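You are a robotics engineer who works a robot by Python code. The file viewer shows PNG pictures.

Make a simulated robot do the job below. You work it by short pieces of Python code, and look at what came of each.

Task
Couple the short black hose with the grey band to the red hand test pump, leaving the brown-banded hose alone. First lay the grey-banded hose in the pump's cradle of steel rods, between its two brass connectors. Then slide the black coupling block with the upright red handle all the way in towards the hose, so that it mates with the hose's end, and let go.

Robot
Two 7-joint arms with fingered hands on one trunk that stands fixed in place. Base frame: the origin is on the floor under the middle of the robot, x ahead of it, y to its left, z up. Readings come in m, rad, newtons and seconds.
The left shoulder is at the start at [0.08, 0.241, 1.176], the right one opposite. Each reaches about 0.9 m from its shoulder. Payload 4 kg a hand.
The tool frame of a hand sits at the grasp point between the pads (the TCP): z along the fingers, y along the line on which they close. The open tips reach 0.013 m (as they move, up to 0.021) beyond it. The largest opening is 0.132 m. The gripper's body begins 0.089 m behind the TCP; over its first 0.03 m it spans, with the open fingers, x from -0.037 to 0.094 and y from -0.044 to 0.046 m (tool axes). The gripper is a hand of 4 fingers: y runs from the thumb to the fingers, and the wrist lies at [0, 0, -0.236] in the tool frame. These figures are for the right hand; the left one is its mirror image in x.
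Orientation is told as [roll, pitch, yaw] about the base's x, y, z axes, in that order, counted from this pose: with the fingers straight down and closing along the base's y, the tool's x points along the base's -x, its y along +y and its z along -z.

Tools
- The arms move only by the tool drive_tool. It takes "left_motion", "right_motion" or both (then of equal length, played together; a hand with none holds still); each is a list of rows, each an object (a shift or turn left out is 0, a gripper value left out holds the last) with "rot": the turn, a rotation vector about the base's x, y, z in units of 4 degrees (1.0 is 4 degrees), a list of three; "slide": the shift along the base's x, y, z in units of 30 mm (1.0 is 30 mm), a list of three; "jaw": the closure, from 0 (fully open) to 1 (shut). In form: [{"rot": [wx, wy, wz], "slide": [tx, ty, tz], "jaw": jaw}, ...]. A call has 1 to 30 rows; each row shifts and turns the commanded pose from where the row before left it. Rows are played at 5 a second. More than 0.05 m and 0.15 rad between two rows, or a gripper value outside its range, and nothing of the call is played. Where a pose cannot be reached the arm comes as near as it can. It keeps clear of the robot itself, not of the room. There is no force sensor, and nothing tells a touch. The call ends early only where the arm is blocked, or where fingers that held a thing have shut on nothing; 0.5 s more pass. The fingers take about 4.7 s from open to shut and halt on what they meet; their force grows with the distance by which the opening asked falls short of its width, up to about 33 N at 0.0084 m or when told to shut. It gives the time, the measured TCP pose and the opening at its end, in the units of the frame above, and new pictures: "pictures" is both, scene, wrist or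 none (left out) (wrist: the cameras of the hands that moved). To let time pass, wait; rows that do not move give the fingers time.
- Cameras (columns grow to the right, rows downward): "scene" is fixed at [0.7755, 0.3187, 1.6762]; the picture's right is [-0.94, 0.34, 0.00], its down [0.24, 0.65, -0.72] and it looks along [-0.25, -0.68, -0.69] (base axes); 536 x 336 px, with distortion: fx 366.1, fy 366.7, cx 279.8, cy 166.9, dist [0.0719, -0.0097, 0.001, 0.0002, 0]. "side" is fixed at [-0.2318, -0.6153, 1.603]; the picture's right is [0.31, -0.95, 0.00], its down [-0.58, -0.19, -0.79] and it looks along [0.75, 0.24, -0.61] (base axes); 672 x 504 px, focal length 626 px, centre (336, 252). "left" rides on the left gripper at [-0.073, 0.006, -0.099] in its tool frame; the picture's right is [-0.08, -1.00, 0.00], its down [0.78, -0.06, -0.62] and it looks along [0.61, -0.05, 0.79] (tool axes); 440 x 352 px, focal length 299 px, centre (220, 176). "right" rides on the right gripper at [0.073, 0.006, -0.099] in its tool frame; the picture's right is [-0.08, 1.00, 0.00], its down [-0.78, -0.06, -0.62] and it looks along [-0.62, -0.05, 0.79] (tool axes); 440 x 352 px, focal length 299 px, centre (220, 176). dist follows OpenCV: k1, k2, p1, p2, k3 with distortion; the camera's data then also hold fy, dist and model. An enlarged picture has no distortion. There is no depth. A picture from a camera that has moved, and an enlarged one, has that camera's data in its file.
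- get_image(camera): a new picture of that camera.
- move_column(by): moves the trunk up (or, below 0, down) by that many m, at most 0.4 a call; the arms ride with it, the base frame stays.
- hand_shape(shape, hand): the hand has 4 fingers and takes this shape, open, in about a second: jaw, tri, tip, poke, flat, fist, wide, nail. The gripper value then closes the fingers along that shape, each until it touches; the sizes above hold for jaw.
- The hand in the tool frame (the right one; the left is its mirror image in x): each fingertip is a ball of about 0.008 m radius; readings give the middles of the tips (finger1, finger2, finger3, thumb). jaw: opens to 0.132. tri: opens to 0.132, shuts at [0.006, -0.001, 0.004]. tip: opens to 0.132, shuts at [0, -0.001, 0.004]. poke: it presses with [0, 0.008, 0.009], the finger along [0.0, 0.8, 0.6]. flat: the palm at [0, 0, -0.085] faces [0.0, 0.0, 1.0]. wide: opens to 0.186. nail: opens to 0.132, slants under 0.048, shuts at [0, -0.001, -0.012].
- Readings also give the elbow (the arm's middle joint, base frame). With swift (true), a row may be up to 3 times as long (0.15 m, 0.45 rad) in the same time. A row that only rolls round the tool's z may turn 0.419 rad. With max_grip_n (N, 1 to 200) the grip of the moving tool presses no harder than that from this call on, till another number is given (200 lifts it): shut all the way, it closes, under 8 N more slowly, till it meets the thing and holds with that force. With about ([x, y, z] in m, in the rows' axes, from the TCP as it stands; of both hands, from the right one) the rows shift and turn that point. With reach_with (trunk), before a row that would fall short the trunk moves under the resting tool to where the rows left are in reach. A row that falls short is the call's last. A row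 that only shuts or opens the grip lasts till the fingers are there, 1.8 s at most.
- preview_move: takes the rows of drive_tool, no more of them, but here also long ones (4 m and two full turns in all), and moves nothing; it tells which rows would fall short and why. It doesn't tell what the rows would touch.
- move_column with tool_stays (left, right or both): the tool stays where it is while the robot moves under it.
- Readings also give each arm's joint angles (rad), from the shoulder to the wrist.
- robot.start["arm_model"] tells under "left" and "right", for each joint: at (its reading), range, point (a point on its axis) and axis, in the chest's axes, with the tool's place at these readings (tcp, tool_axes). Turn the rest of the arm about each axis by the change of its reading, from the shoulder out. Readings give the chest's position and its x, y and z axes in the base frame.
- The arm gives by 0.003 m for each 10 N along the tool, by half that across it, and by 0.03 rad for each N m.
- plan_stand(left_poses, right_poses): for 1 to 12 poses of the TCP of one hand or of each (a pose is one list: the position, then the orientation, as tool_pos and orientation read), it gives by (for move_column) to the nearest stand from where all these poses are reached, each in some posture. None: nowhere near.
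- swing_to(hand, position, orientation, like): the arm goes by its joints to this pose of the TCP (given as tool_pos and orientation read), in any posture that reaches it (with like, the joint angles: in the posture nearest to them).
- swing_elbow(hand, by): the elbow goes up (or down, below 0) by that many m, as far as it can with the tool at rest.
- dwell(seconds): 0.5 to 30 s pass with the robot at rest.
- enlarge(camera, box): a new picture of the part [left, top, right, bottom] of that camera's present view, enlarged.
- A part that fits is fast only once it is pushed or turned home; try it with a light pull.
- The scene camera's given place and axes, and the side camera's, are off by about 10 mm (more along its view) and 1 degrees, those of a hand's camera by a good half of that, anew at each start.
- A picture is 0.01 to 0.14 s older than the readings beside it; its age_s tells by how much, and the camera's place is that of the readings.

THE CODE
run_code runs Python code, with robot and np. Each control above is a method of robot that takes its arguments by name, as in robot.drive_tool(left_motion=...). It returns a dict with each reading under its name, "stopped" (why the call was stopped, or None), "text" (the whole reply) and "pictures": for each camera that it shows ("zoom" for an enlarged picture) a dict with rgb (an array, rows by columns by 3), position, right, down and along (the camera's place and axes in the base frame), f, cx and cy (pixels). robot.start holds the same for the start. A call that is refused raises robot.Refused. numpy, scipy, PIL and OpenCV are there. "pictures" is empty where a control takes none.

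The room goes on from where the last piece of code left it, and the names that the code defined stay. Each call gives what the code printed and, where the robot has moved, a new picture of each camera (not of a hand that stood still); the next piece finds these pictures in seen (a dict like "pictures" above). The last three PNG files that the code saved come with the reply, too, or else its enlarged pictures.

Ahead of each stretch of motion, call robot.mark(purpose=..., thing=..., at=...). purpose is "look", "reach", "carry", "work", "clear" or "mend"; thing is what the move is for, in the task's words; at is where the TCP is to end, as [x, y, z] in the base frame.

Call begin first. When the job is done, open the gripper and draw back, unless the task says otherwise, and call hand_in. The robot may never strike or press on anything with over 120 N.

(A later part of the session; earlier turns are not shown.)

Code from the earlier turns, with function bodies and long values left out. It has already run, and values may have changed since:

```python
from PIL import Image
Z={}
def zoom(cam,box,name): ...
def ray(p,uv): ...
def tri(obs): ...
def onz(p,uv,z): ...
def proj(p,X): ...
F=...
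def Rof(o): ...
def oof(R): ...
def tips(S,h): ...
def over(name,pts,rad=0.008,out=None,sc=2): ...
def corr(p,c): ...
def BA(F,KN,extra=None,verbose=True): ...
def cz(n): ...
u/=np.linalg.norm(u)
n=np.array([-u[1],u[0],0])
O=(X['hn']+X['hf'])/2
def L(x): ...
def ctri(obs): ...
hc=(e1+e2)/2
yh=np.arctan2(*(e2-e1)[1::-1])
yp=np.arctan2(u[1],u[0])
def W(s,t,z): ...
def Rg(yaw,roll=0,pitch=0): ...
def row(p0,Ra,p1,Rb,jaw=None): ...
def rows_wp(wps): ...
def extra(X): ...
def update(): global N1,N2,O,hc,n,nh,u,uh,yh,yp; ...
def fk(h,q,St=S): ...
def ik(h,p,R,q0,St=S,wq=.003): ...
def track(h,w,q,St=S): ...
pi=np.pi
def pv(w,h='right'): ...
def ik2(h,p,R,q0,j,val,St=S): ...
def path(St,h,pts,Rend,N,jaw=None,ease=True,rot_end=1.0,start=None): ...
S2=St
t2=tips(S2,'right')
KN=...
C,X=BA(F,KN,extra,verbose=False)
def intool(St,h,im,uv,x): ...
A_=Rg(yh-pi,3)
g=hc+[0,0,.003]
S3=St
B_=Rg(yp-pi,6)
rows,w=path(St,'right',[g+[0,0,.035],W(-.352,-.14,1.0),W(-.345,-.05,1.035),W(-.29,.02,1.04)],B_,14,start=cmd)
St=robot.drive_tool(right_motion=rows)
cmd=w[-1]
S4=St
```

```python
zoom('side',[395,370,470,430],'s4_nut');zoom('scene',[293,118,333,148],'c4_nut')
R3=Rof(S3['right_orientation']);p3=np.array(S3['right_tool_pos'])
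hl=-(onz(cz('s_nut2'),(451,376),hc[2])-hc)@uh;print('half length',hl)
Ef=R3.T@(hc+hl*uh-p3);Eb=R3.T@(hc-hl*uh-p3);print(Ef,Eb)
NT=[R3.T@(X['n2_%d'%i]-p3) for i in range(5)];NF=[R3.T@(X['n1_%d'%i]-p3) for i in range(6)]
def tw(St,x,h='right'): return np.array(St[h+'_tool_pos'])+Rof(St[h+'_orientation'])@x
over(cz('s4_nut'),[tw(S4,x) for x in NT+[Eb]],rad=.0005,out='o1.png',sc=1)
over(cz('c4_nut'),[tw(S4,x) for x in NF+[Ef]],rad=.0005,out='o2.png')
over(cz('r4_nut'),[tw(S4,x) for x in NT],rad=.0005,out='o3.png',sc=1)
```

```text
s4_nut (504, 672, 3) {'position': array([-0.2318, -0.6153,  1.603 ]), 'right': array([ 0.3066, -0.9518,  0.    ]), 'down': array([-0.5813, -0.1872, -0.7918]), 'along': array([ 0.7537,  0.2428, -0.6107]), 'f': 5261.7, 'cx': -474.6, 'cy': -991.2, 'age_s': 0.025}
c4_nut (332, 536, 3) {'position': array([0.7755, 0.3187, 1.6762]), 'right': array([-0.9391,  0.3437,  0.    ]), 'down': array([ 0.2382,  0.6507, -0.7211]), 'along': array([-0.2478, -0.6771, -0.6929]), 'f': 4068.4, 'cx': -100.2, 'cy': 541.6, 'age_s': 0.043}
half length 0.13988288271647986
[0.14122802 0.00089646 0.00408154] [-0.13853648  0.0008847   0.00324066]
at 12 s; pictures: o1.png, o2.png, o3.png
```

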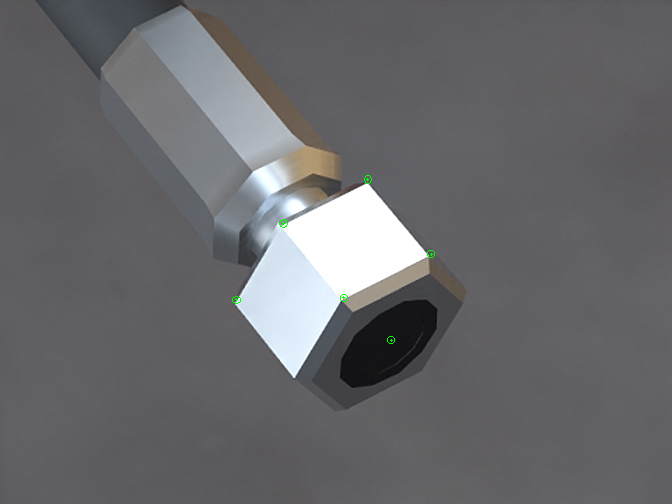

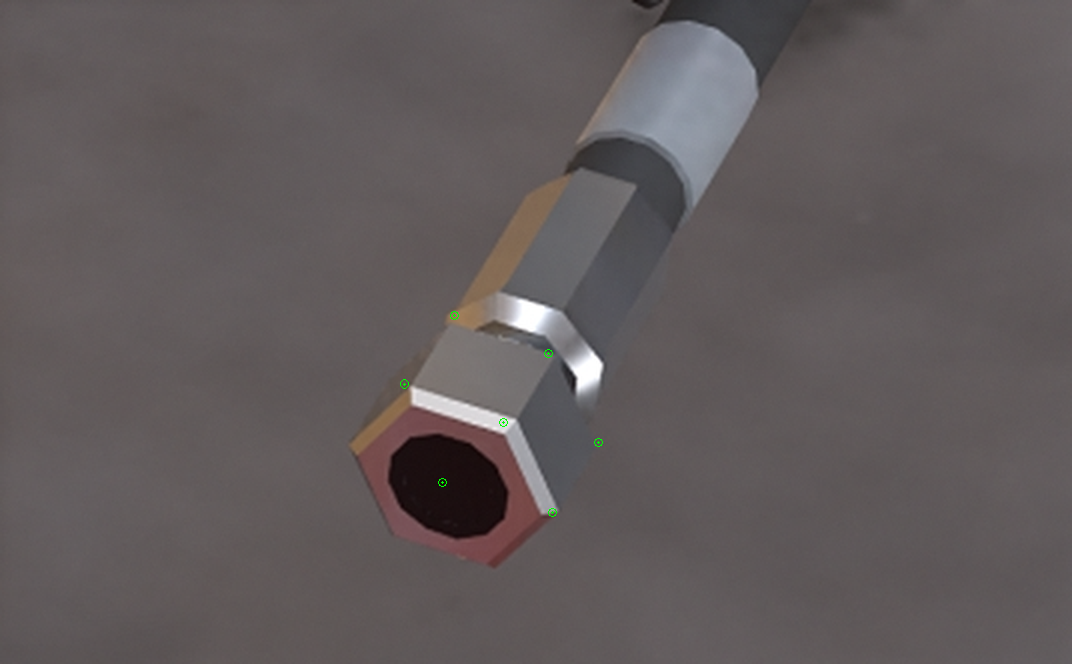

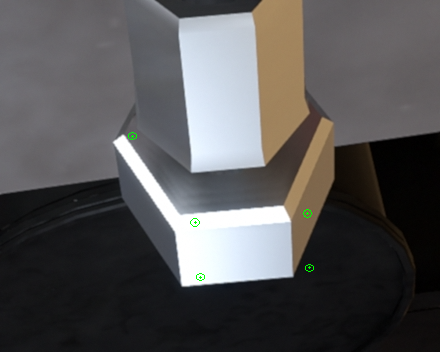

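```python
rows,w=path(St,'right',[W(-.15,.032,1.042),W(0,.028,1.04),W(.11,.01,1.032),W(.148,.002,1.014)],B_,17,start=cmd)
print(pv(w),max(np.linalg.norm(r_['slide']) for r_ in rows)*.03)
if pv(w).startswith('every'):
    St=robot.drive_tool(right_motion=rows);print(St['text']);cmd=w[-1];S5=St
    print(L(np.array(St['right_tool_pos'])),L(tw(St,Ef)),L(tw(St,Eb)))
    zoom('right',[170,235,300,339],'r5');zoom('scene',[190,230,280,310],'c5');zoom('side',[250,190,340,275],'s5')
    over(cz('r5'),[X[k] for k in('A','B','hn','hf','pn','pf')],rad=.0005,out='r5.png')
```

```text
every row is in reach 0.0341416935426656
clock: 16.4
left_tool_pos: [0.4605, -0.028, 1.1898]
left_orientation: [0.0, -0.001, 0.0]
left_opening: 0.1315
left_shape: jaw
left_fingertips: [[-0.0236, 0.0741, 0.005], [0.0002, 0.074, 0.0049], [0.0235, 0.0736, 0.0051], [0.0001, -0.0759, 0.0044]]
left_joint angles: [2.384, 0.166, 1.422, 1.485, 2.253, 1.616, -0.288]
left_elbow: [0.3479, 0.2691, 1.393]
right_tool_pos: [0.6463, -0.1965, 1.0153]
right_orientation: [0.107, 0.001, -2.356]
right_opening: 0.0102
right_shape: jaw
right_fingertips: [[0.023, 0.0129, 0.0049], [-0.0009, 0.0133, 0.0055], [-0.0234, 0.0128, 0.005], [0.0, -0.0133, 0.0042]]
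right_joint angles: [2.459, -0.223, -0.112, 1.332, 0.19, -0.951, 0.77]
right_elbow: [0.3413, -0.169, 1.3875]
right joints allow a turn about the tool's z of: [0.349, -4.538]
trunk travel left (down, up): [-0.189, 0.162]
chest position: [0.0602, -0.0008, 1.1773]
chest axes: [[0.9931, 0.0, -0.1175], [0.0, 1.0, 0.0003], [0.1175, -0.0003, 0.9931]]
[0.1469 0.0013 1.0153] [0.2881 0.     1.0115] [8.400e-03 1.000e-04 1.012e+00]
r5 (352, 440, 3) {'position': array([ 0.6946, -0.1415,  1.1132]), 'right': array([ 0.6456, -0.7564,  0.1051]), 'down': array([-0.6452, -0.4667,  0.605 ]), 'along': array([-0.4085, -0.4584, -0.7893]), 'f': 1012.4, 'cx': 169.2, 'cy': -199.7, 'age_s': 0.039}
c5 (332, 536, 3) {'position': array([0.7755, 0.3187, 1.6762]), 'right': array([-0.9391,  0.3437,  0.    ]), 'down': array([ 0.2382,  0.6507, -0.7211]), 'along': array([-0.2478, -0.6771, -0.6929]), 'f': 1544.0, 'cx': 455.7, 'cy': -263.9, 'age_s': 0.033}
s5 (504, 672, 3) {'position': array([-0.2318, -0.6153,  1.603 ]), 'right': array([ 0.3066, -0.9518,  0.    ]), 'down': array([-0.5813, -0.1872, -0.7918]), 'along': array([ 0.7537,  0.2428, -0.6107]), 'f': 3714.2, 'cx': 579.1, 'cy': 367.6, 'age_s': 0.048}
at 16 s; pictures: scene, right, side, c5.png, s5.png, r5.png
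```

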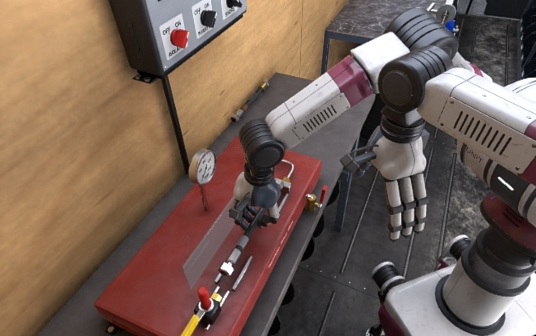

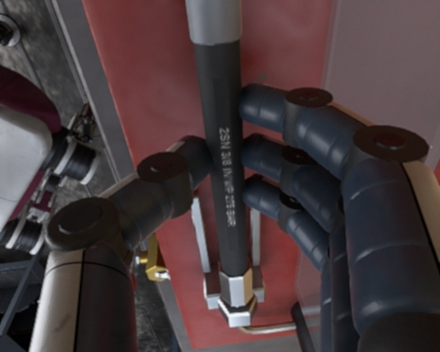

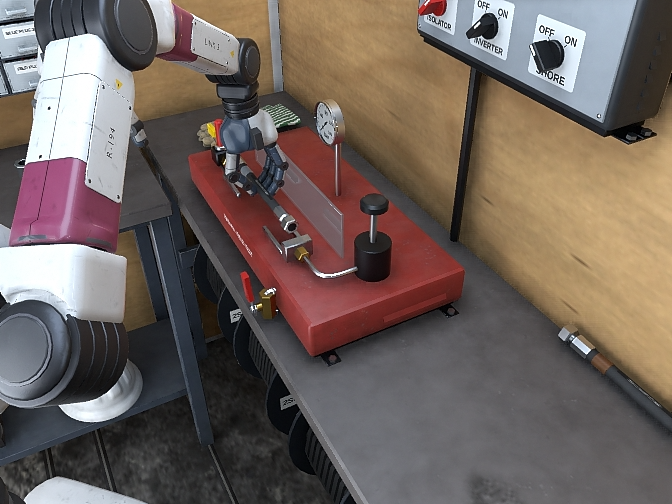

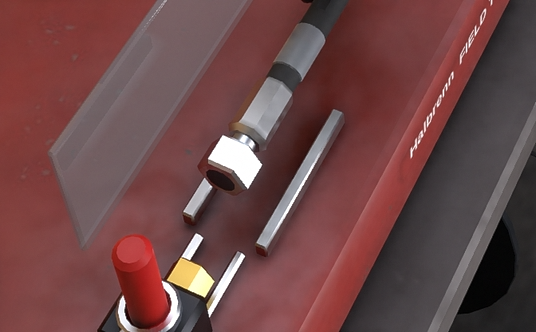

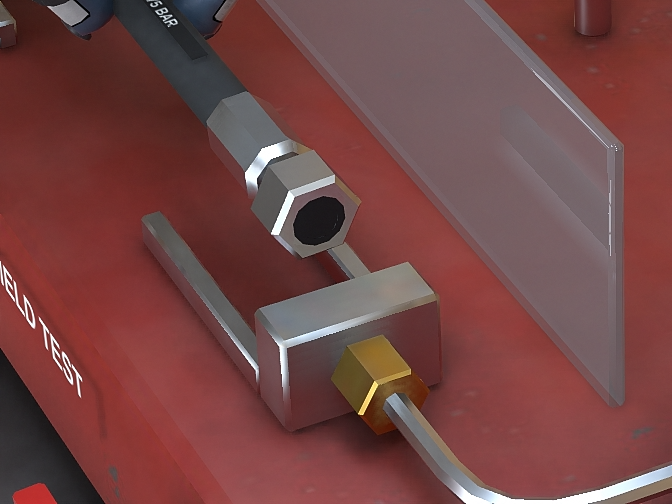

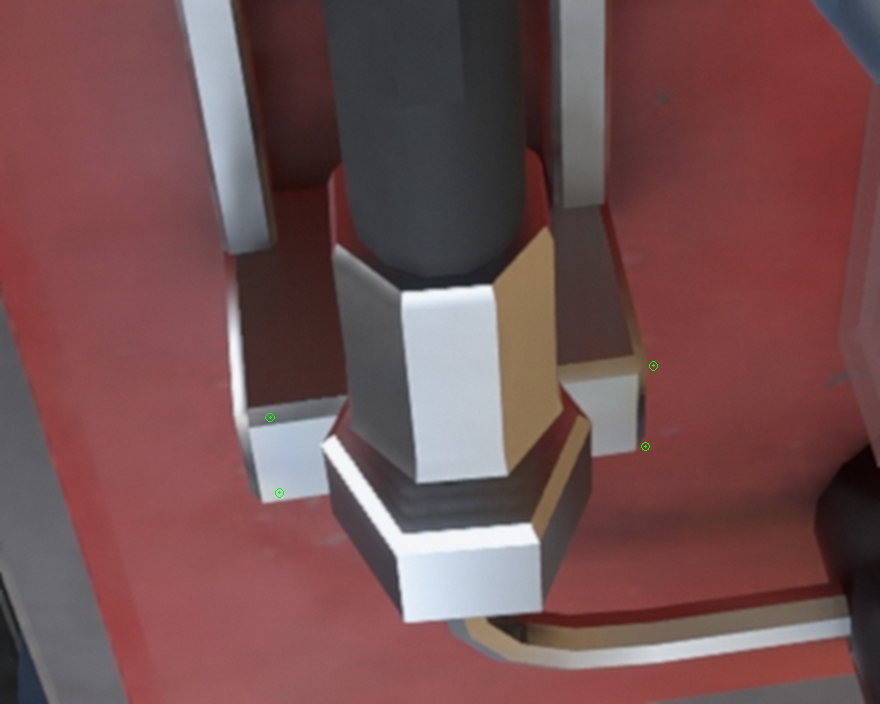

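```python
for k,uv in {'hn':(249,428),'pn':(263,502),'hf':(637,373),'pf':(636,450)}.items():F[k].append(('r5',(uv[0]/2,uv[1]/2)))
for i,(a,b) in enumerate(zip([(335,175),(294,189),(273,163),(314,149),(251,205)],[(542,610),(404,622),(397,555),(540,546),(323,449)])):F['h5_%d'%i]=[('s5',a),('r5',(b[0]/2,b[1]/2))]
C,X=BA(F,KN,extra,verbose=False);print(C.round(4));update()
for i in range(5):print(L(X['h5_%d'%i]))
zz=np.mean([X['h5_%d'%i][2] for i in range(4)])-.0118
print('rear end',L(onz(cz('s5'),(319,220),zz)),'front',L(onz(cz('c5'),(222,180),zz)))
print('top of pump',L(X['gb1']),L(ctri([('s_block',(448,459)),('r_glass',(380,202))])[0]))
def ons(im,uv,s):
    o,d=ray(cz(im),uv);return L(o+d*(s-(o-O)@u)/(d@u))
def ont(im,uv,t):
    o,d=ray(cz(im),uv);return L(o+d*(t-(o-O)@n)/(d@n))
print('face foot',ons('r5',(150,94.5),.002),'rod foot',ont('c_block2',(424,92),.021),ont('c_block2',(423,76),.021),ont('s5',(292,430),.0235))
print('rods',L(onz(cz('r5'),(269/2,248/2),X['A'][2])),L(onz(cz('r5'),(562/2,207/2),X['A'][2])))
print(L(np.array(St['right_tool_pos'])),L(cmd[0]))
```

```text
[[ 0.0017 -0.0034 -0.008  -0.0018  0.004   0.0125]
 [-0.0035 -0.002   0.0056  0.0102  0.0078  0.0122]
 [-0.0032  0.0038 -0.008  -0.0049 -0.001  -0.0037]
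 [ 0.005   0.0007 -0.0106 -0.0001  0.0052  0.0014]]
O [ 0.54260015 -0.30059346  0.        ] 45.19397622225375 hose [ 0.51774872 -0.57990986  0.89357107] [ 0.35278493 -0.78391877  0.89368932] [ 0.43526683 -0.68191432  0.89363019] 51.04062612695564 0.26235987122549653 rod z 0.9700130583058555
[ 0.0091 -0.006   1.0223]
[0.009  0.0075 1.0217]
[0.0232 0.0074 1.0218]
[ 0.0231 -0.006   1.0226]
[0.0237 0.0142 1.0097]
rear end [7.2000e-03 7.0000e-04 1.0103e+00] front [0.2863 0.0014 1.0103]
top of pump [-0.0506 -0.0619  0.9619] [ 0.2183 -0.0231  0.9548]
face foot [0.002  0.0144 0.9618] rod foot [0.2911 0.021  0.9606] [0.29   0.021  0.9707] [-0.0184  0.0235  0.9621]
rods [0.002  0.0191 0.97  ] [ 0.0023 -0.0182  0.97  ]
[ 1.4690e-01 -2.0000e-04  1.0153e+00] [1.480e-01 4.000e-04 1.014e+00]
at 16 s; pictures: none, as the robot has not moved
```

```python
tgt=cmd[0]-.0015*u-.0005*n+[0,0,-.0365]
rows,w=path(St,'right',[tgt],B_,6,start=cmd)
robot.mark(purpose='carry',thing='the short black hose with the grey band',at=tgt.tolist())
St=robot.drive_tool(right_motion=rows);print(St['text']);cmd=w[-1];S6=St
print(L(np.array(St['right_tool_pos'])),L(tw(St,Ef)),L(tw(St,Eb)))
zoom('right',[170,235,300,339],'r6');zoom('scene',[190,230,280,310],'c6');zoom('side',[250,190,340,275],'s6')
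```

```text
clock: 17.9
left_tool_pos: [0.4608, -0.0278, 1.1894]
left_orientation: [0.0, -0.001, 0.0]
left_opening: 0.1315
left_shape: jaw
left_fingertips: [[-0.0236, 0.0741, 0.005], [0.0002, 0.074, 0.0049], [0.0235, 0.0736, 0.0051], [0.0001, -0.0759, 0.0044]]
left_joint angles: [2.384, 0.166, 1.422, 1.485, 2.253, 1.616, -0.288]
left_elbow: [0.3485, 0.2685, 1.3922]
right_tool_pos: [0.6471, -0.1972, 0.9779]
right_orientation: [0.107, 0.003, -2.356]
right_opening: 0.0102
right_shape: jaw
right_fingertips: [[0.023, 0.0129, 0.0049], [-0.0009, 0.0133, 0.0055], [-0.0234, 0.0128, 0.005], [0.0, -0.0133, 0.0042]]
right_joint angles: [2.405, -0.223, -0.11, 1.358, 0.194, -0.871, 0.768]
right_elbow: [0.3517, -0.1706, 1.3725]
right joints allow a turn about the tool's z of: [0.349, -4.538]
trunk travel left (down, up): [-0.189, 0.162]
chest position: [0.0605, -0.0006, 1.1773]
chest axes: [[0.993, 0.0, -0.1178], [0.0, 1.0, 0.0001], [0.1178, -0.0001, 0.993]]
[ 0.147  -0.0013  0.9779] [ 0.2882 -0.0031  0.9744] [ 0.0085 -0.0021  0.9744]
r6 (352, 440, 3) {'position': array([ 0.696 , -0.1418,  1.0755]), 'right': array([ 0.6458, -0.7563,  0.1048]), 'down': array([-0.6452, -0.4672,  0.6045]), 'along': array([-0.4082, -0.4581, -0.7897]), 'f': 1012.4, 'cx': 169.2, 'cy': -199.7, 'age_s': 0.026}
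c6 (332, 536, 3) {'position': array([0.7755, 0.3187, 1.6762]), 'right': array([-0.9391,  0.3437,  0.    ]), 'down': array([ 0.2382,  0.6507, -0.7211]), 'along': array([-0.2478, -0.6771, -0.6929]), 'f': 1544.0, 'cx': 455.7, 'cy': -263.9, 'age_s': 0.019}
s6 (504, 672, 3) {'position': array([-0.2318, -0.6153,  1.603 ]), 'right': array([ 0.3066, -0.9518,  0.    ]), 'down': array([-0.5813, -0.1872, -0.7918]), 'along': array([ 0.7537,  0.2428, -0.6107]), 'f': 3714.2, 'cx': 579.1, 'cy': 367.6, 'age_s': 0.035}
at 18 s; pictures: scene, right, side, r6.png, c6.png, s6.png
```

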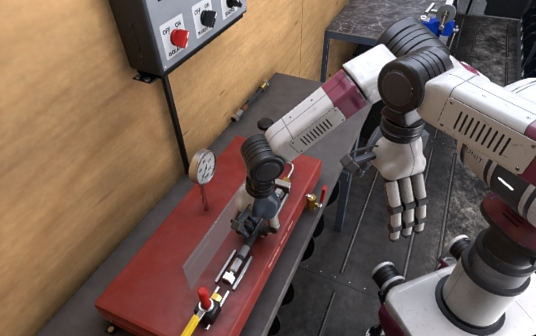

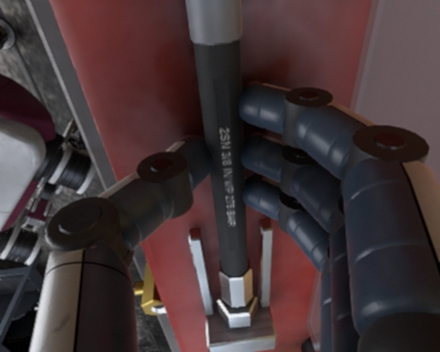

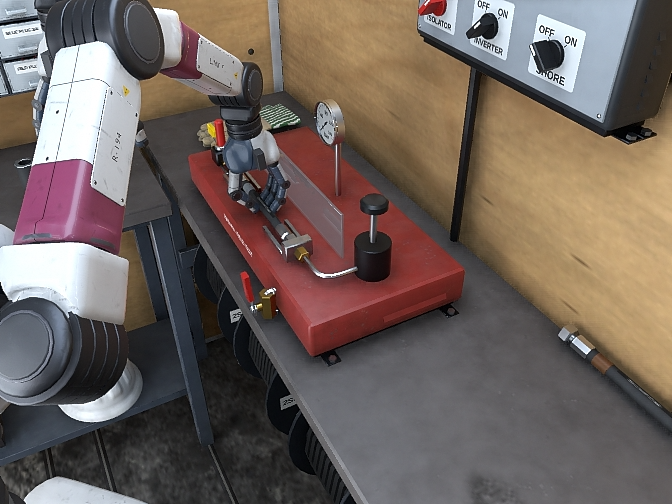

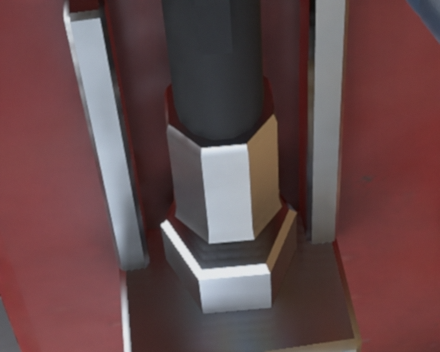

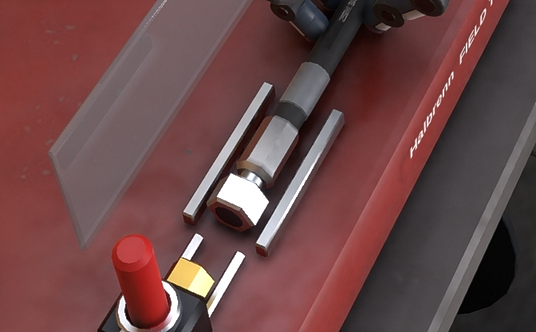

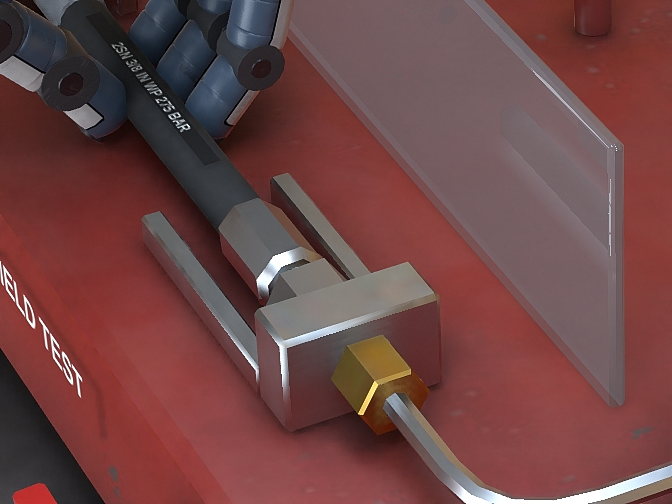

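```python
print('handle',L(X['handle']))
pl=np.array(St['left_tool_pos']);Rl=Rof(St['left_orientation'])
for yaw,pit in((-30,-45),(-30,-40),(-45,-45)):
    H_=Rg(np.radians(yaw),0,pit);hp=np.r_[X['handle'][:2],1.039]-H_@np.array([0,-.001,.004])
    wl=[(pl,Rl),(hp-.06*H_[:,2],H_),(hp,H_),(hp-.04*u,H_)]
    print(yaw,pit,pv(wl,'left'));track('left',wl,St['left_joint angles'],St)
back=W(.04,.06,1.13)
rows,w=path(St,'right',[cmd[0]-.04*B_[:,2],W(.125,.02,1.08),back],B_,9,start=cmd)
print(pv(w))
if pv(w).startswith('every'):
    robot.mark(purpose='clear',thing='the short black hose with the grey band',at=back.tolist())
    St=robot.drive_tool(right_motion=[{'jaw':.76}]+rows);print(St['text']);cmd=w[-1];S7=St
    zoom('scene',[190,165,310,320],'c7');zoom('scene',[190,250,260,310],'c7b')
```

```text
handle [ 3.5310e-01 -1.0000e-04  1.0533e+00]
-30 -45 every row is in reach
1 [ 2.03  0.26  1.25  1.29  1.51  0.76 -0.92] 0.0 elbow [0.3277 0.5213 1.2784] wrist [0.2998 0.2054 1.2514]
2 [ 1.91  0.13  1.26  1.05  1.54  0.72 -1.04] 0.0 elbow [0.3078 0.4811 1.2406] wrist [0.3106 0.1644 1.209 ]
3 [ 1.95  0.11  1.23  1.16  1.46  0.72 -0.87] 0.0 elbow [0.3014 0.4781 1.2531] wrist [0.2706 0.1644 1.209 ]
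-30 -40 every row is in reach
1 [ 2.02  0.2   1.29  1.16  1.63  0.88 -1.06] 0.0 elbow [0.316  0.5047 1.2768] wrist [0.3047 0.1868 1.2691]
2 [ 1.9   0.08  1.29  0.93  1.65  0.83 -1.18] 0.0 elbow [0.2945 0.4667 1.2382] wrist [0.3146 0.1495 1.2231]
3 [ 1.94  0.06  1.26  1.05  1.59  0.82 -1.02] 0.0 elbow [0.2902 0.4661 1.2507] wrist [0.2746 0.1495 1.2231]
-45 -45 every row is in reach
1 [ 1.9   0.31  1.43  1.17  1.73  0.8  -1.49] 0.0 elbow [0.3449 0.5302 1.2413] wrist [0.3547 0.2122 1.2514]
2 [ 1.8   0.17  1.45  0.94  1.75  0.77 -1.61] 0.0 elbow [0.3181 0.4859 1.2102] wrist [0.3546 0.1698 1.209 ]
3 [ 1.84  0.17  1.39  1.07  1.67  0.73 -1.42] 0.0 elbow [0.3178 0.4877 1.2221] wrist [0.3146 0.1698 1.209 ]
every row is in reach
clock: 21.2
left_tool_pos: [0.4606, -0.0277, 1.1893]
left_orientation: [0.0, -0.001, 0.0]
left_opening: 0.1315
left_shape: jaw
left_fingertips: [[-0.0236, 0.0741, 0.005], [0.0002, 0.074, 0.0049], [0.0235, 0.0736, 0.0051], [0.0001, -0.0759, 0.0044]]
left_joint angles: [2.384, 0.166, 1.422, 1.484, 2.255, 1.616, -0.288]
left_elbow: [0.3485, 0.2685, 1.3922]
right_tool_pos: [0.5267, -0.2296, 1.1287]
right_orientation: [0.108, 0.003, -2.356]
right_opening: 0.0296
right_shape: jaw
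right_fingertips: [[0.0229, 0.0228, 0.0069], [0.0002, 0.0231, 0.0054], [-0.0228, 0.0234, 0.0044], [0.0, -0.0264, 0.0039]]
right_joint angles: [2.934, -0.194, -0.096, 1.756, 0.169, -0.998, 0.677]
right_elbow: [0.217, -0.1789, 1.4864]
right joints allow a turn about the tool's z of: [0.349, -4.712]
trunk travel left (down, up): [-0.189, 0.162]
chest position: [0.0603, -0.0004, 1.1772]
chest axes: [[0.9931, 0.0, -0.1177], [0.0, 1.0, -0.0001], [0.1177, 0.0001, 0.9931]]
c7 (332, 536, 3) {'position': array([0.7755, 0.3187, 1.6762]), 'right': array([-0.9391,  0.3437,  0.    ]), 'down': array([ 0.2382,  0.6507, -0.7211]), 'along': array([-0.2478, -0.6771, -0.6929]), 'f': 795.2, 'cx': 332.3, 'cy': 4.1, 'age_s': 0.034}
c7b (332, 536, 3) {'position': array([0.7755, 0.3187, 1.6762]), 'right': array([-0.9391,  0.3437,  0.    ]), 'down': array([ 0.2382,  0.6507, -0.7211]), 'along': array([-0.2478, -0.6771, -0.6929]), 'f': 2059.3, 'cx': 573.6, 'cy': -462.6, 'age_s': 0.034}
at 21 s; pictures: scene, right, side, c7.png, c7b.png
```

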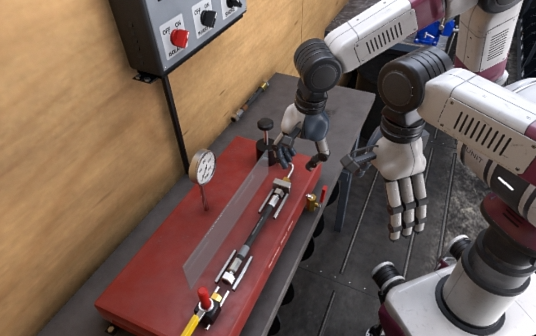

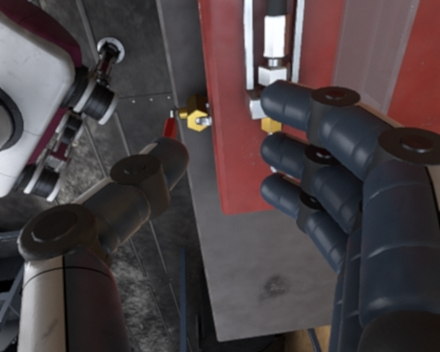

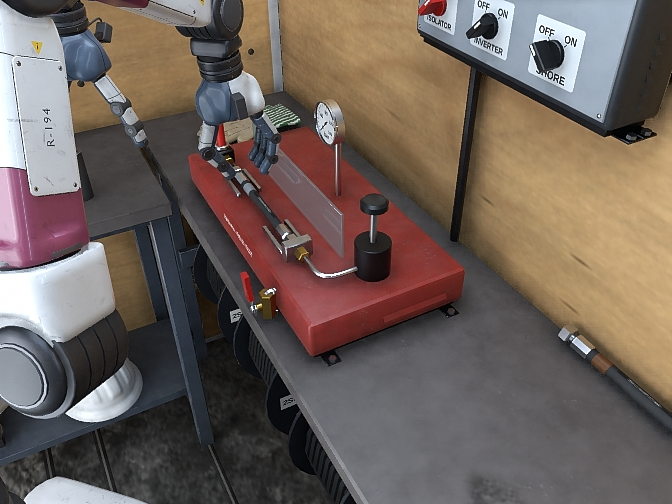

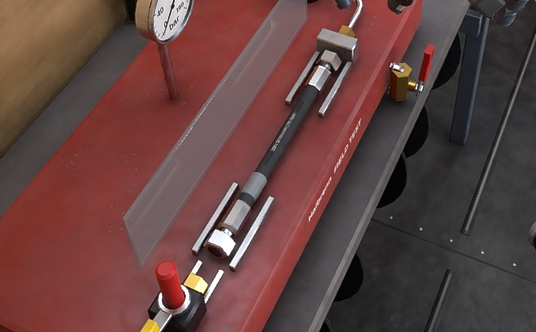

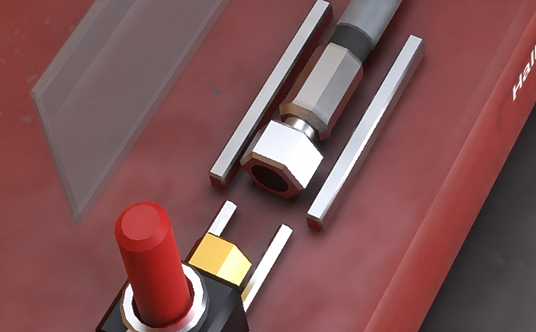

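```python
print('hose front',L(onz(cz('c7b'),(269,179),.9737)))
zoom('right',[235,40,315,104],'r7');zoom('scene',[250,170,305,215],'c7c')
pl=np.array(St['left_tool_pos']);Rl=Rof(St['left_orientation'])
H_=Rg(np.radians(-32),0,-45);hp=np.r_[X['handle'][:2],1.039]-H_@np.array([0,-.001,.004])
rows,w=path(St,'left',[hp-.13*H_[:,2]-.02*u,hp-.05*H_[:,2]],H_,15,jaw=.67,rot_end=.9)
print(pv(w,'left'),max(np.linalg.norm(r_['slide']) for r_ in rows)*.03,np.radians(4*max(np.linalg.norm(r_['rot']) for r_ in rows)))
if pv(w,'left').startswith('every'):
    robot.mark(purpose='reach',thing='the upright red handle of the black coupling block',at=hp.tolist())
    St=robot.drive_tool(left_motion=rows);print(St['text']);cmdl=w[-1];S8=St
    zoom('left',[120,60,320,220],'l8');zoom('scene',[175,255,255,325],'c8')
    over(cz('l8'),[X['handle'],X['C']],rad=.001,out='l8.png');over(cz('c8'),tips(St,'left'),out='c8.png')
```

```text
hose front [ 2.859e-01 -3.000e-04  9.737e-01]
r7 (352, 440, 3) {'position': array([ 0.575 , -0.1753,  1.2285]), 'right': array([ 0.647 , -0.7551,  0.1059]), 'down': array([-0.6453, -0.4682,  0.6037]), 'along': array([-0.4062, -0.4589, -0.7902]), 'f': 1645.1, 'cx': -82.5, 'cy': 748.0, 'age_s': 0.041}
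c7c (332, 536, 3) {'position': array([0.7755, 0.3187, 1.6762]), 'right': array([-0.9391,  0.3437,  0.    ]), 'down': array([ 0.2382,  0.6507, -0.7211]), 'along': array([-0.2478, -0.6771, -0.6929]), 'f': 2707.4, 'cx': 284.9, 'cy': -22.8, 'age_s': 0.034}
every row is in reach 0.0277322789993313 0.09181536406809837
clock: 24.7
left_tool_pos: [0.7592, -0.0298, 1.0761]
left_orientation: [0.004, -0.787, -0.559]
left_opening: 0.0446
left_shape: jaw
left_fingertips: [[-0.0229, 0.0298, 0.0047], [0.0004, 0.0297, 0.0042], [0.0229, 0.0308, 0.0051], [-0.0007, -0.0318, 0.003]]
left_joint angles: [1.983, 0.251, 1.288, 1.255, 1.508, 0.764, -0.995]
left_elbow: [0.4096, 0.2995, 1.2653]
right_tool_pos: [0.5269, -0.2294, 1.1288]
right_orientation: [0.106, 0.002, -2.355]
right_opening: 0.0296
right_shape: jaw
right_fingertips: [[0.0229, 0.0228, 0.0069], [0.0002, 0.0231, 0.0054], [-0.0228, 0.0234, 0.0044], [0.0, -0.0264, 0.0039]]
right_joint angles: [2.932, -0.194, -0.096, 1.752, 0.169, -1.0, 0.677]
right_elbow: [0.219, -0.1764, 1.4869]
left joints allow a turn about the tool's z of: [1.92, -4.014]
trunk travel left (down, up): [-0.189, 0.162]
chest position: [0.0601, -0.0004, 1.1773]
chest axes: [[0.9931, 0.0, -0.1175], [0.0, 1.0, 0.0], [0.1175, 0.0, 0.9931]]
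l8 (352, 440, 3) {'position': array([ 0.7469, -0.0144,  1.1976]), 'right': array([-0.4807, -0.8753,  0.0534]), 'down': array([-0.8733,  0.4722, -0.1203]), 'along': array([ 0.0801, -0.1044, -0.9913]), 'f': 658.1, 'cx': 220.0, 'cy': 255.2, 'age_s': 0.049}
c8 (332, 536, 3) {'position': array([0.7755, 0.3187, 1.6762]), 'right': array([-0.9391,  0.3437,  0.    ]), 'down': array([ 0.2382,  0.6507, -0.7211]), 'along': array([-0.2478, -0.6771, -0.6929]), 'f': 1771.0, 'cx': 578.0, 'cy': -421.3, 'age_s': 0.033}
at 25 s; pictures: scene, left, side, c7c.png, l8.png, c8.png
```

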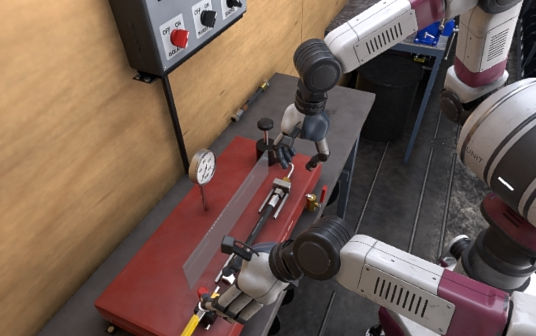

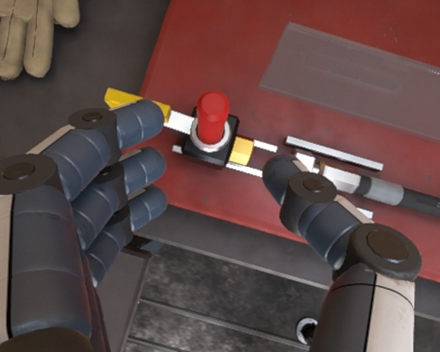

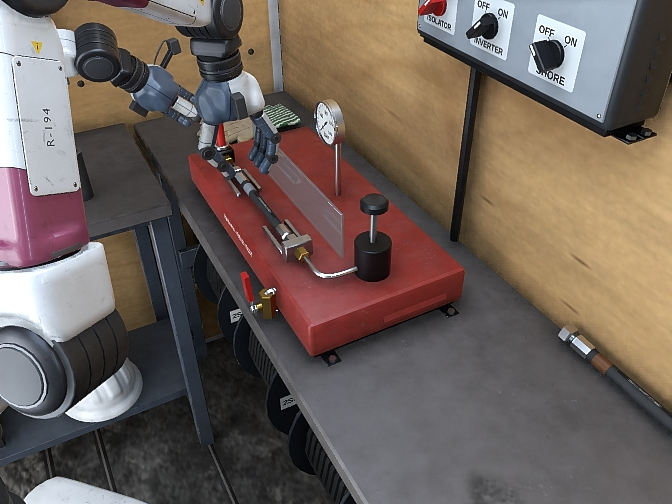

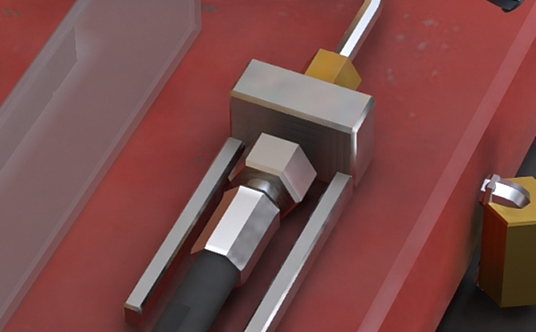

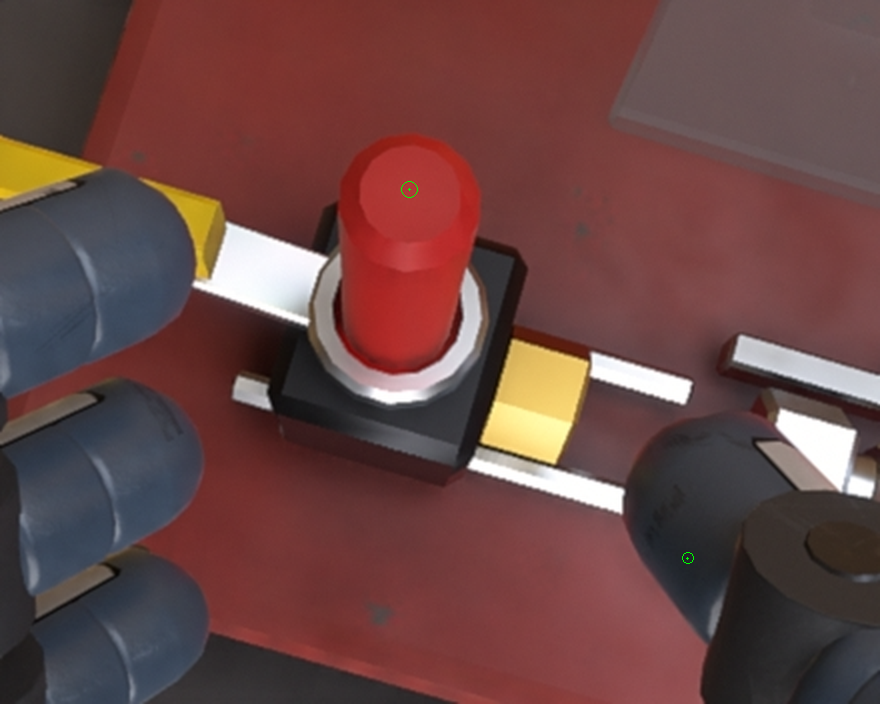

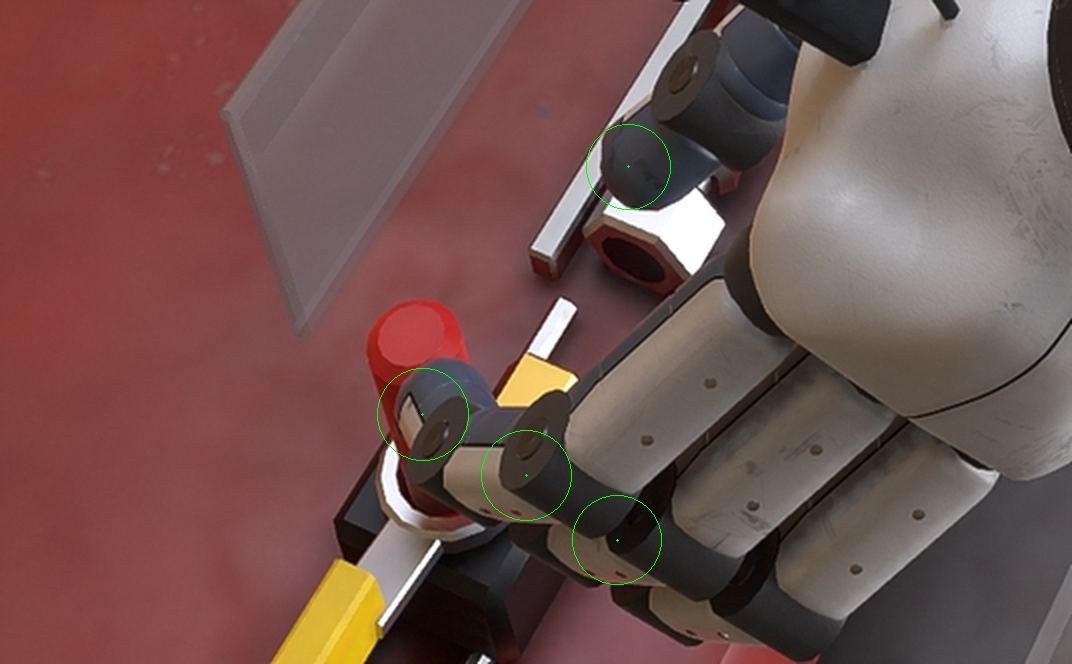

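```python
Z['l8f']=seen['left']
t8=tips(S8,'left')
KN+=[('c8',(441/2,405/2),t8[0]),('c8',(643/2,165/2),t8[3]),('l8',(118/2,250/2),t8[0]),('l8',(135/2,452/2),t8[1]),('l8',(148/2,615/2),t8[2]),('l8',(693/2,490/2),t8[3])]
F['handle'].append(('l8',(410/2,193/2)))
F['Cfar']=[('l8',(737/2,347/2)),('c8',(545/2,251/2))]
F['gt2']=[('l8f',(290.5,23)),('c8',(226/2,113/2))]
F['gb2']=[('l8',(612/2,122/2)),('c8',(301/2,333/2))]
F['Dfar'].append(('l8f',(382,165.5)))
def extra2(X): return extra(X)+[(X['Cfar'][2]-X['A'][2])/.0007,(X['gt2'][2]-X['gt1'][2])/.0007,(X['gb2'][2]-X['gb1'][2])/.0007]
hold=X['handle'].copy()
C,X=BA(F,KN,extra2,verbose=False);print(C.round(4));update();print(hold,X['handle'],L(X['handle']))
for im,uv,Xp in KN[-6:]: print(im,np.round(proj(cz(im),Xp)-uv,1))
print('brass front',L(onz(cz('l8'),(581/2,394/2),.9848)),'block front',L(onz(cz('l8'),(497/2,360/2),.997)))
print('handle radius',71/2/658.1*((X['handle']-cz('l8')['position'])@cz('l8')['along']+.003))
```

```text
[[ 0.0015 -0.0036 -0.0084 -0.0022  0.0043  0.0132]
 [-0.006  -0.0027  0.0022  0.0091  0.0099  0.0107]
 [-0.003   0.0035 -0.0075 -0.0058 -0.0016 -0.0034]
 [ 0.0039 -0.0007 -0.0136 -0.0026  0.0036  0.0042]]
O [ 0.54290605 -0.3005361   0.        ] 45.12456711355717 hose [ 0.51804369 -0.58004211  0.89294504] [ 0.35264242 -0.78421521  0.89313574] [ 0.43534305 -0.68212866  0.89304039] 50.98895993403869 0.26276276363055096 rod z 0.9692359767676543
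[ 0.7915014  -0.0501574   1.05326472] [ 0.79325962 -0.04970586  1.05249394] [ 3.5440e-01 -4.0000e-04  1.0525e+00]
c8 [-4.7  0.9]
c8 [-3.8 -2. ]
l8 [-4.4 -4.9]
l8 [-4.2 -4.1]
l8 [-8.  -9.3]
l8 [ 6.8 -7.1]
brass front [0.3201 0.001  0.9848] block front [0.3364 0.0025 0.997 ]
handle radius 0.00904899582598164
at 25 s; pictures: none, as the robot has not moved
```

```python
hp=np.r_[X['handle'][:2],1.037]-H_@np.array([0,-.001,.003])
rows,w=path(St,'left',[hp],H_,5,start=cmdl)
robot.mark(purpose='reach',thing='the upright red handle of the black coupling block',at=hp.tolist())
St=robot.drive_tool(left_motion=rows+[{'jaw':1.0}],max_grip_n=25);print(St['text']);cmdl=w[-1];S9=St
print(L(np.array(St['left_tool_pos'])),L(cmdl[0]))
zoom('left',[120,60,380,300],'l9');zoom('scene',[175,255,255,325],'c9')
```

```text
clock: 28.8
left_tool_pos: [0.7898, -0.049, 1.0387]
left_orientation: [0.0, -0.782, -0.557]
left_opening: 0.008
left_shape: jaw
left_fingertips: [[-0.0229, 0.0047, 0.0039], [-0.0001, 0.0154, 0.0046], [0.0234, -0.0054, -0.0003], [0.0006, -0.0131, 0.0029]]
left_joint angles: [1.88, 0.138, 1.295, 1.037, 1.541, 0.723, -1.112]
left_elbow: [0.4198, 0.2584, 1.2334]
right_tool_pos: [0.527, -0.2298, 1.1286]
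right_orientation: [0.106, 0.002, -2.355]
right_opening: 0.0296
right_shape: jaw
right_fingertips: [[0.0229, 0.0228, 0.0069], [0.0002, 0.0231, 0.0054], [-0.0228, 0.0234, 0.0044], [0.0, -0.0264, 0.0039]]
right_joint angles: [2.932, -0.194, -0.096, 1.752, 0.169, -1.002, 0.677]
right_elbow: [0.219, -0.1764, 1.4869]
left joints allow a turn about the tool's z of: [1.745, -4.189]
trunk travel left (down, up): [-0.189, 0.162]
chest position: [0.0603, -0.0008, 1.1773]
chest axes: [[0.9931, 0.0, -0.1176], [0.0, 1.0, 0.0003], [0.1176, -0.0003, 0.9931]]
[0.3524 0.0025 1.0387] [0.3549 0.0019 1.0391]
l9 (352, 440, 3) {'position': array([ 0.7791, -0.0336,  1.1611]), 'right': array([-0.4792, -0.876 ,  0.0553]), 'down': array([-0.8743,  0.4709, -0.1176]), 'along': array([ 0.077 , -0.1046, -0.9915]), 'f': 438.7, 'cx': 176.0, 'cy': 170.1, 'age_s': 0.034}
c9 (332, 536, 3) {'position': array([0.7755, 0.3187, 1.6762]), 'right': array([-0.9391,  0.3437,  0.    ]), 'down': array([ 0.2382,  0.6507, -0.7211]), 'along': array([-0.2478, -0.6771, -0.6929]), 'f': 1771.0, 'cx': 578.0, 'cy': -421.3, 'age_s': 0.018}
at 29 s; pictures: scene, left, side, l9.png, c9.png
```

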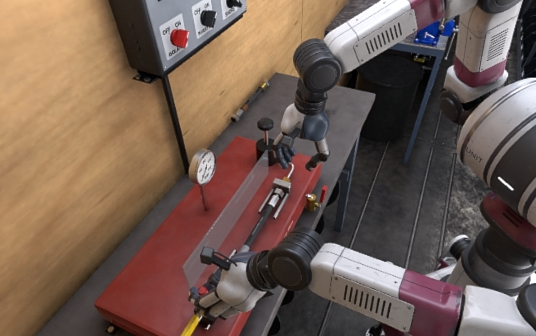

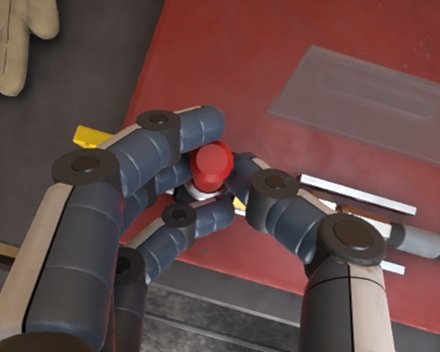

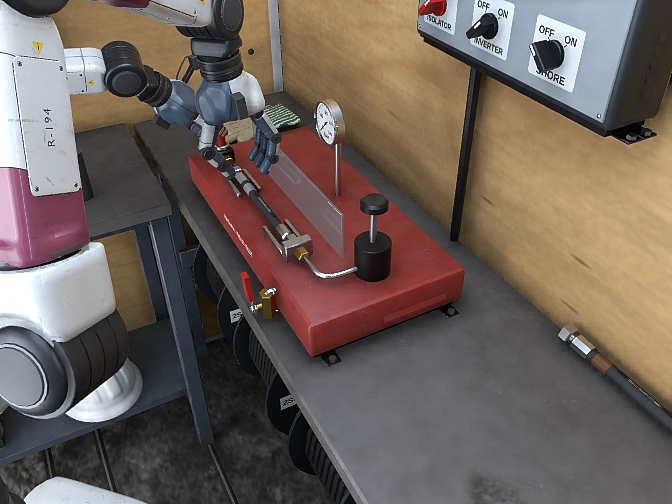

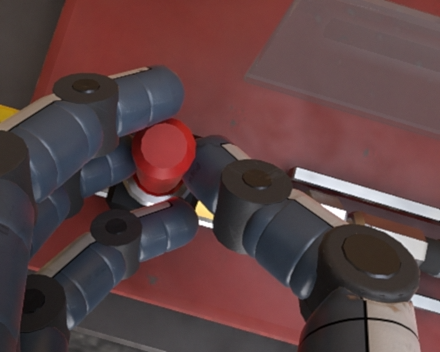

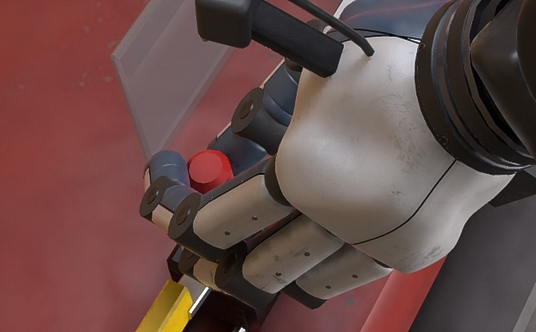

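```python
print('before',L(onz(cz('c9'),(207,166),X['handle'][2])),L(onz(cz('c8'),(206,168),X['handle'][2])))
tgt=cmdl[0]-.037*u
rows,w=path(St,'left',[tgt],H_,9,start=cmdl)
robot.mark(purpose='work',thing='the black coupling block with the upright red handle',at=tgt.tolist())
St=robot.drive_tool(left_motion=rows);print(St['text']);cmdl=w[-1];S10=St
print(L(np.array(St['left_tool_pos'])),L(cmdl[0]))
zoom('right',[235,40,315,104],'r10');zoom('scene',[175,255,255,325],'c10');zoom('scene',[250,170,305,215],'c10c')
Image.fromarray(np.hstack([Z['r7']['rgb'],Z['r10']['rgb']])).save('r10.png')
```

```text
before [ 3.5240e-01 -7.0000e-04  1.0525e+00] [ 3.5310e-01 -6.0000e-04  1.0525e+00]
clock: 30.9
left_tool_pos: [0.7676, -0.0732, 1.0391]
left_orientation: [0.0, -0.783, -0.554]
left_opening: 0.0069
left_shape: jaw
left_fingertips: [[-0.0223, 0.0044, 0.0055], [0.0004, 0.0174, 0.0052], [0.0237, -0.0057, 0.0004], [-0.0004, -0.0125, 0.0018]]
left_joint angles: [1.916, 0.12, 1.262, 1.131, 1.47, 0.724, -0.953]
left_elbow: [0.4181, 0.2532, 1.2435]
right_tool_pos: [0.528, -0.2301, 1.1301]
right_orientation: [0.106, 0.002, -2.355]
right_opening: 0.0296
right_shape: jaw
right_fingertips: [[0.0229, 0.0228, 0.0069], [0.0002, 0.0231, 0.0054], [-0.0228, 0.0234, 0.0044], [0.0, -0.0264, 0.0039]]
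right_joint angles: [2.932, -0.194, -0.096, 1.752, 0.169, -1.002, 0.677]
right_elbow: [0.219, -0.1764, 1.4869]
left joints allow a turn about the tool's z of: [1.92, -4.014]
trunk travel left (down, up): [-0.189, 0.162]
chest position: [0.061, -0.0, 1.1791]
chest axes: [[0.993, 0.0, -0.1181], [0.0, 1.0, 0.0], [0.1181, 0.0001, 0.993]]
[0.3196 0.0012 1.0391] [0.3179 0.0019 1.0391]
r10 (352, 440, 3) {'position': array([ 0.5765, -0.1742,  1.2251]), 'right': array([ 0.646 , -0.7561,  0.1052]), 'down': array([-0.6445, -0.4664,  0.6059]), 'along': array([-0.4091, -0.4592, -0.7886]), 'f': 1645.1, 'cx': -82.5, 'cy': 748.0, 'age_s': 0.051}
c10 (332, 536, 3) {'position': array([0.7755, 0.3187, 1.6762]), 'right': array([-0.9391,  0.3437,  0.    ]), 'down': array([ 0.2382,  0.6507, -0.7211]), 'along': array([-0.2478, -0.6771, -0.6929]), 'f': 1771.0, 'cx': 578.0, 'cy': -421.3, 'age_s': 0.045}
c10c (332, 536, 3) {'position': array([0.7755, 0.3187, 1.6762]), 'right': array([-0.9391,  0.3437,  0.    ]), 'down': array([ 0.2382,  0.6507, -0.7211]), 'along': array([-0.2478, -0.6771, -0.6929]), 'f': 2707.4, 'cx': 284.9, 'cy': -22.8, 'age_s': 0.045}
at 31 s; pictures: scene, left, side, c10.png, c10c.png, r10.png
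```

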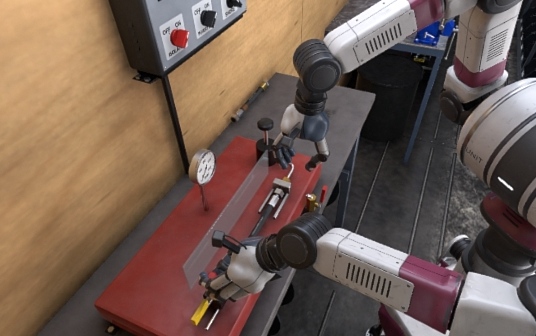

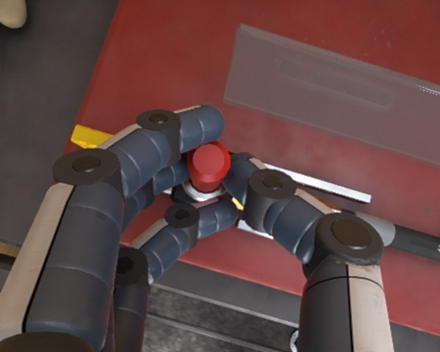

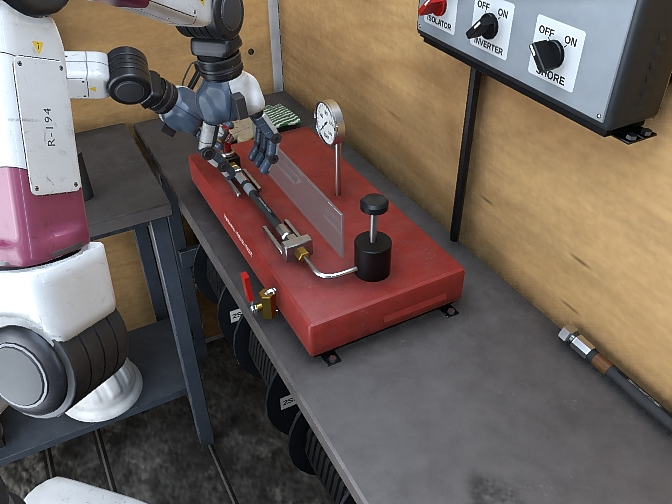

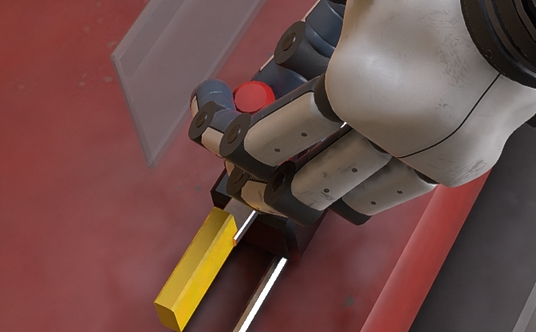

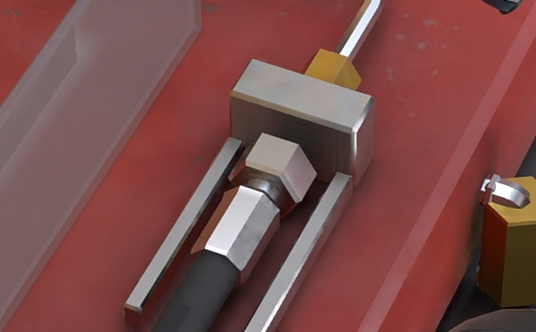

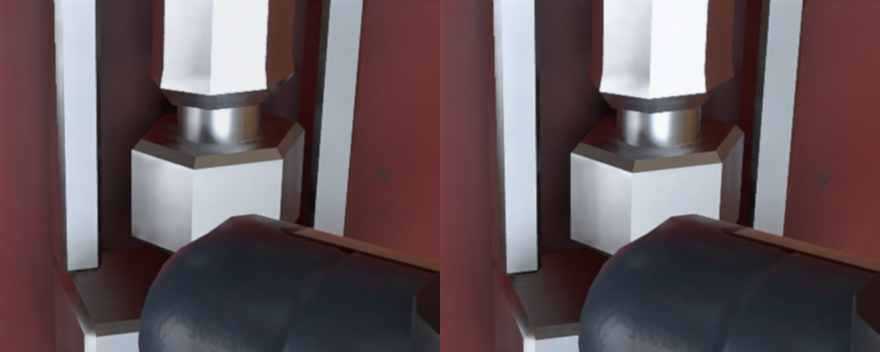

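```python
print('now',L(onz(cz('c10'),(251,97),X['handle'][2])))
tgt=cmdl[0]-.006*u
rows,w=path(St,'left',[tgt],H_,3,start=cmdl,ease=False)
robot.mark(purpose='work',thing='the black coupling block with the upright red handle',at=tgt.tolist())
St=robot.drive_tool(left_motion=rows);print(St['text']);cmdl=w[-1];S11=St
print(L(np.array(St['left_tool_pos'])),L(cmdl[0]))
zoom('right',[235,40,315,104],'r11');zoom('scene',[175,255,255,325],'c11');zoom('scene',[250,170,305,215],'c11c')
Image.fromarray(np.hstack([Z['r10']['rgb'],Z['r11']['rgb']])).save('r11.png')
Image.fromarray(np.hstack([Z['c10']['rgb'],Z['c11']['rgb']])).save('c11.png')
def ycent(nm):
    a=Z[nm]['rgb'].astype(float);m=(a[...,1]>.6*a[...,0])&(a[...,2]<.35*a[...,1])&(a[...,0]>90);m[:180]=0
    yy,xx=np.nonzero(m);return L(onz(cz(nm),(xx.mean(),yy.mean()),1.015)),len(xx)
print(ycent('c10'),ycent('c11'))
```

```text
now [ 3.2050e-01 -8.0000e-04  1.0525e+00]
clock: 32.0
left_tool_pos: [0.7624, -0.077, 1.0392]
left_orientation: [-0.002, -0.783, -0.552]
left_opening: 0.0067
left_shape: jaw
left_fingertips: [[-0.0223, 0.0044, 0.0055], [0.0004, 0.0174, 0.0052], [0.0237, -0.0057, 0.0004], [-0.0004, -0.0125, 0.0018]]
left_joint angles: [1.922, 0.117, 1.258, 1.145, 1.459, 0.726, -0.929]
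left_elbow: [0.4165, 0.2514, 1.2471]
right_tool_pos: [0.5281, -0.23, 1.1301]
right_orientation: [0.106, 0.002, -2.355]
right_opening: 0.0296
right_shape: jaw
right_fingertips: [[0.0229, 0.0228, 0.0069], [0.0002, 0.0231, 0.0054], [-0.0228, 0.0234, 0.0044], [0.0, -0.0264, 0.0039]]
right_joint angles: [2.932, -0.194, -0.096, 1.752, 0.169, -1.002, 0.677]
right_elbow: [0.219, -0.1764, 1.4869]
left joints allow a turn about the tool's z of: [2.094, -4.014]
trunk travel left (down, up): [-0.189, 0.162]
chest position: [0.061, -0.0, 1.1791]
chest axes: [[0.993, 0.0, -0.1182], [0.0, 1.0, -0.0001], [0.1182, 0.0001, 0.993]]
[0.3133 0.0022 1.0392] [0.3119 0.0019 1.0391]
r11 (352, 440, 3) {'position': array([ 0.5763, -0.1748,  1.2273]), 'right': array([ 0.6468, -0.7553,  0.106 ]), 'down': array([-0.644 , -0.4663,  0.6065]), 'along': array([-0.4085, -0.4606, -0.788 ]), 'f': 1645.1, 'cx': -82.5, 'cy': 748.0, 'age_s': 0.039}
c11 (332, 536, 3) {'position': array([0.7755, 0.3187, 1.6762]), 'right': array([-0.9391,  0.3437,  0.    ]), 'down': array([ 0.2382,  0.6507, -0.7211]), 'along': array([-0.2478, -0.6771, -0.6929]), 'f': 1771.0, 'cx': 578.0, 'cy': -421.3, 'age_s': 0.033}
c11c (332, 536, 3) {'position': array([0.7755, 0.3187, 1.6762]), 'right': array([-0.9391,  0.3437,  0.    ]), 'down': array([ 0.2382,  0.6507, -0.7211]), 'along': array([-0.2478, -0.6771, -0.6929]), 'f': 2707.4, 'cx': 284.9, 'cy': -22.8, 'age_s': 0.033}
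(array([0.3764, 0.0033, 1.015 ]), 3937) (array([0.3707, 0.0033, 1.015 ]), 3873)
at 32 s; pictures: scene, left, side, c11c.png, r11.png, c11.png
```

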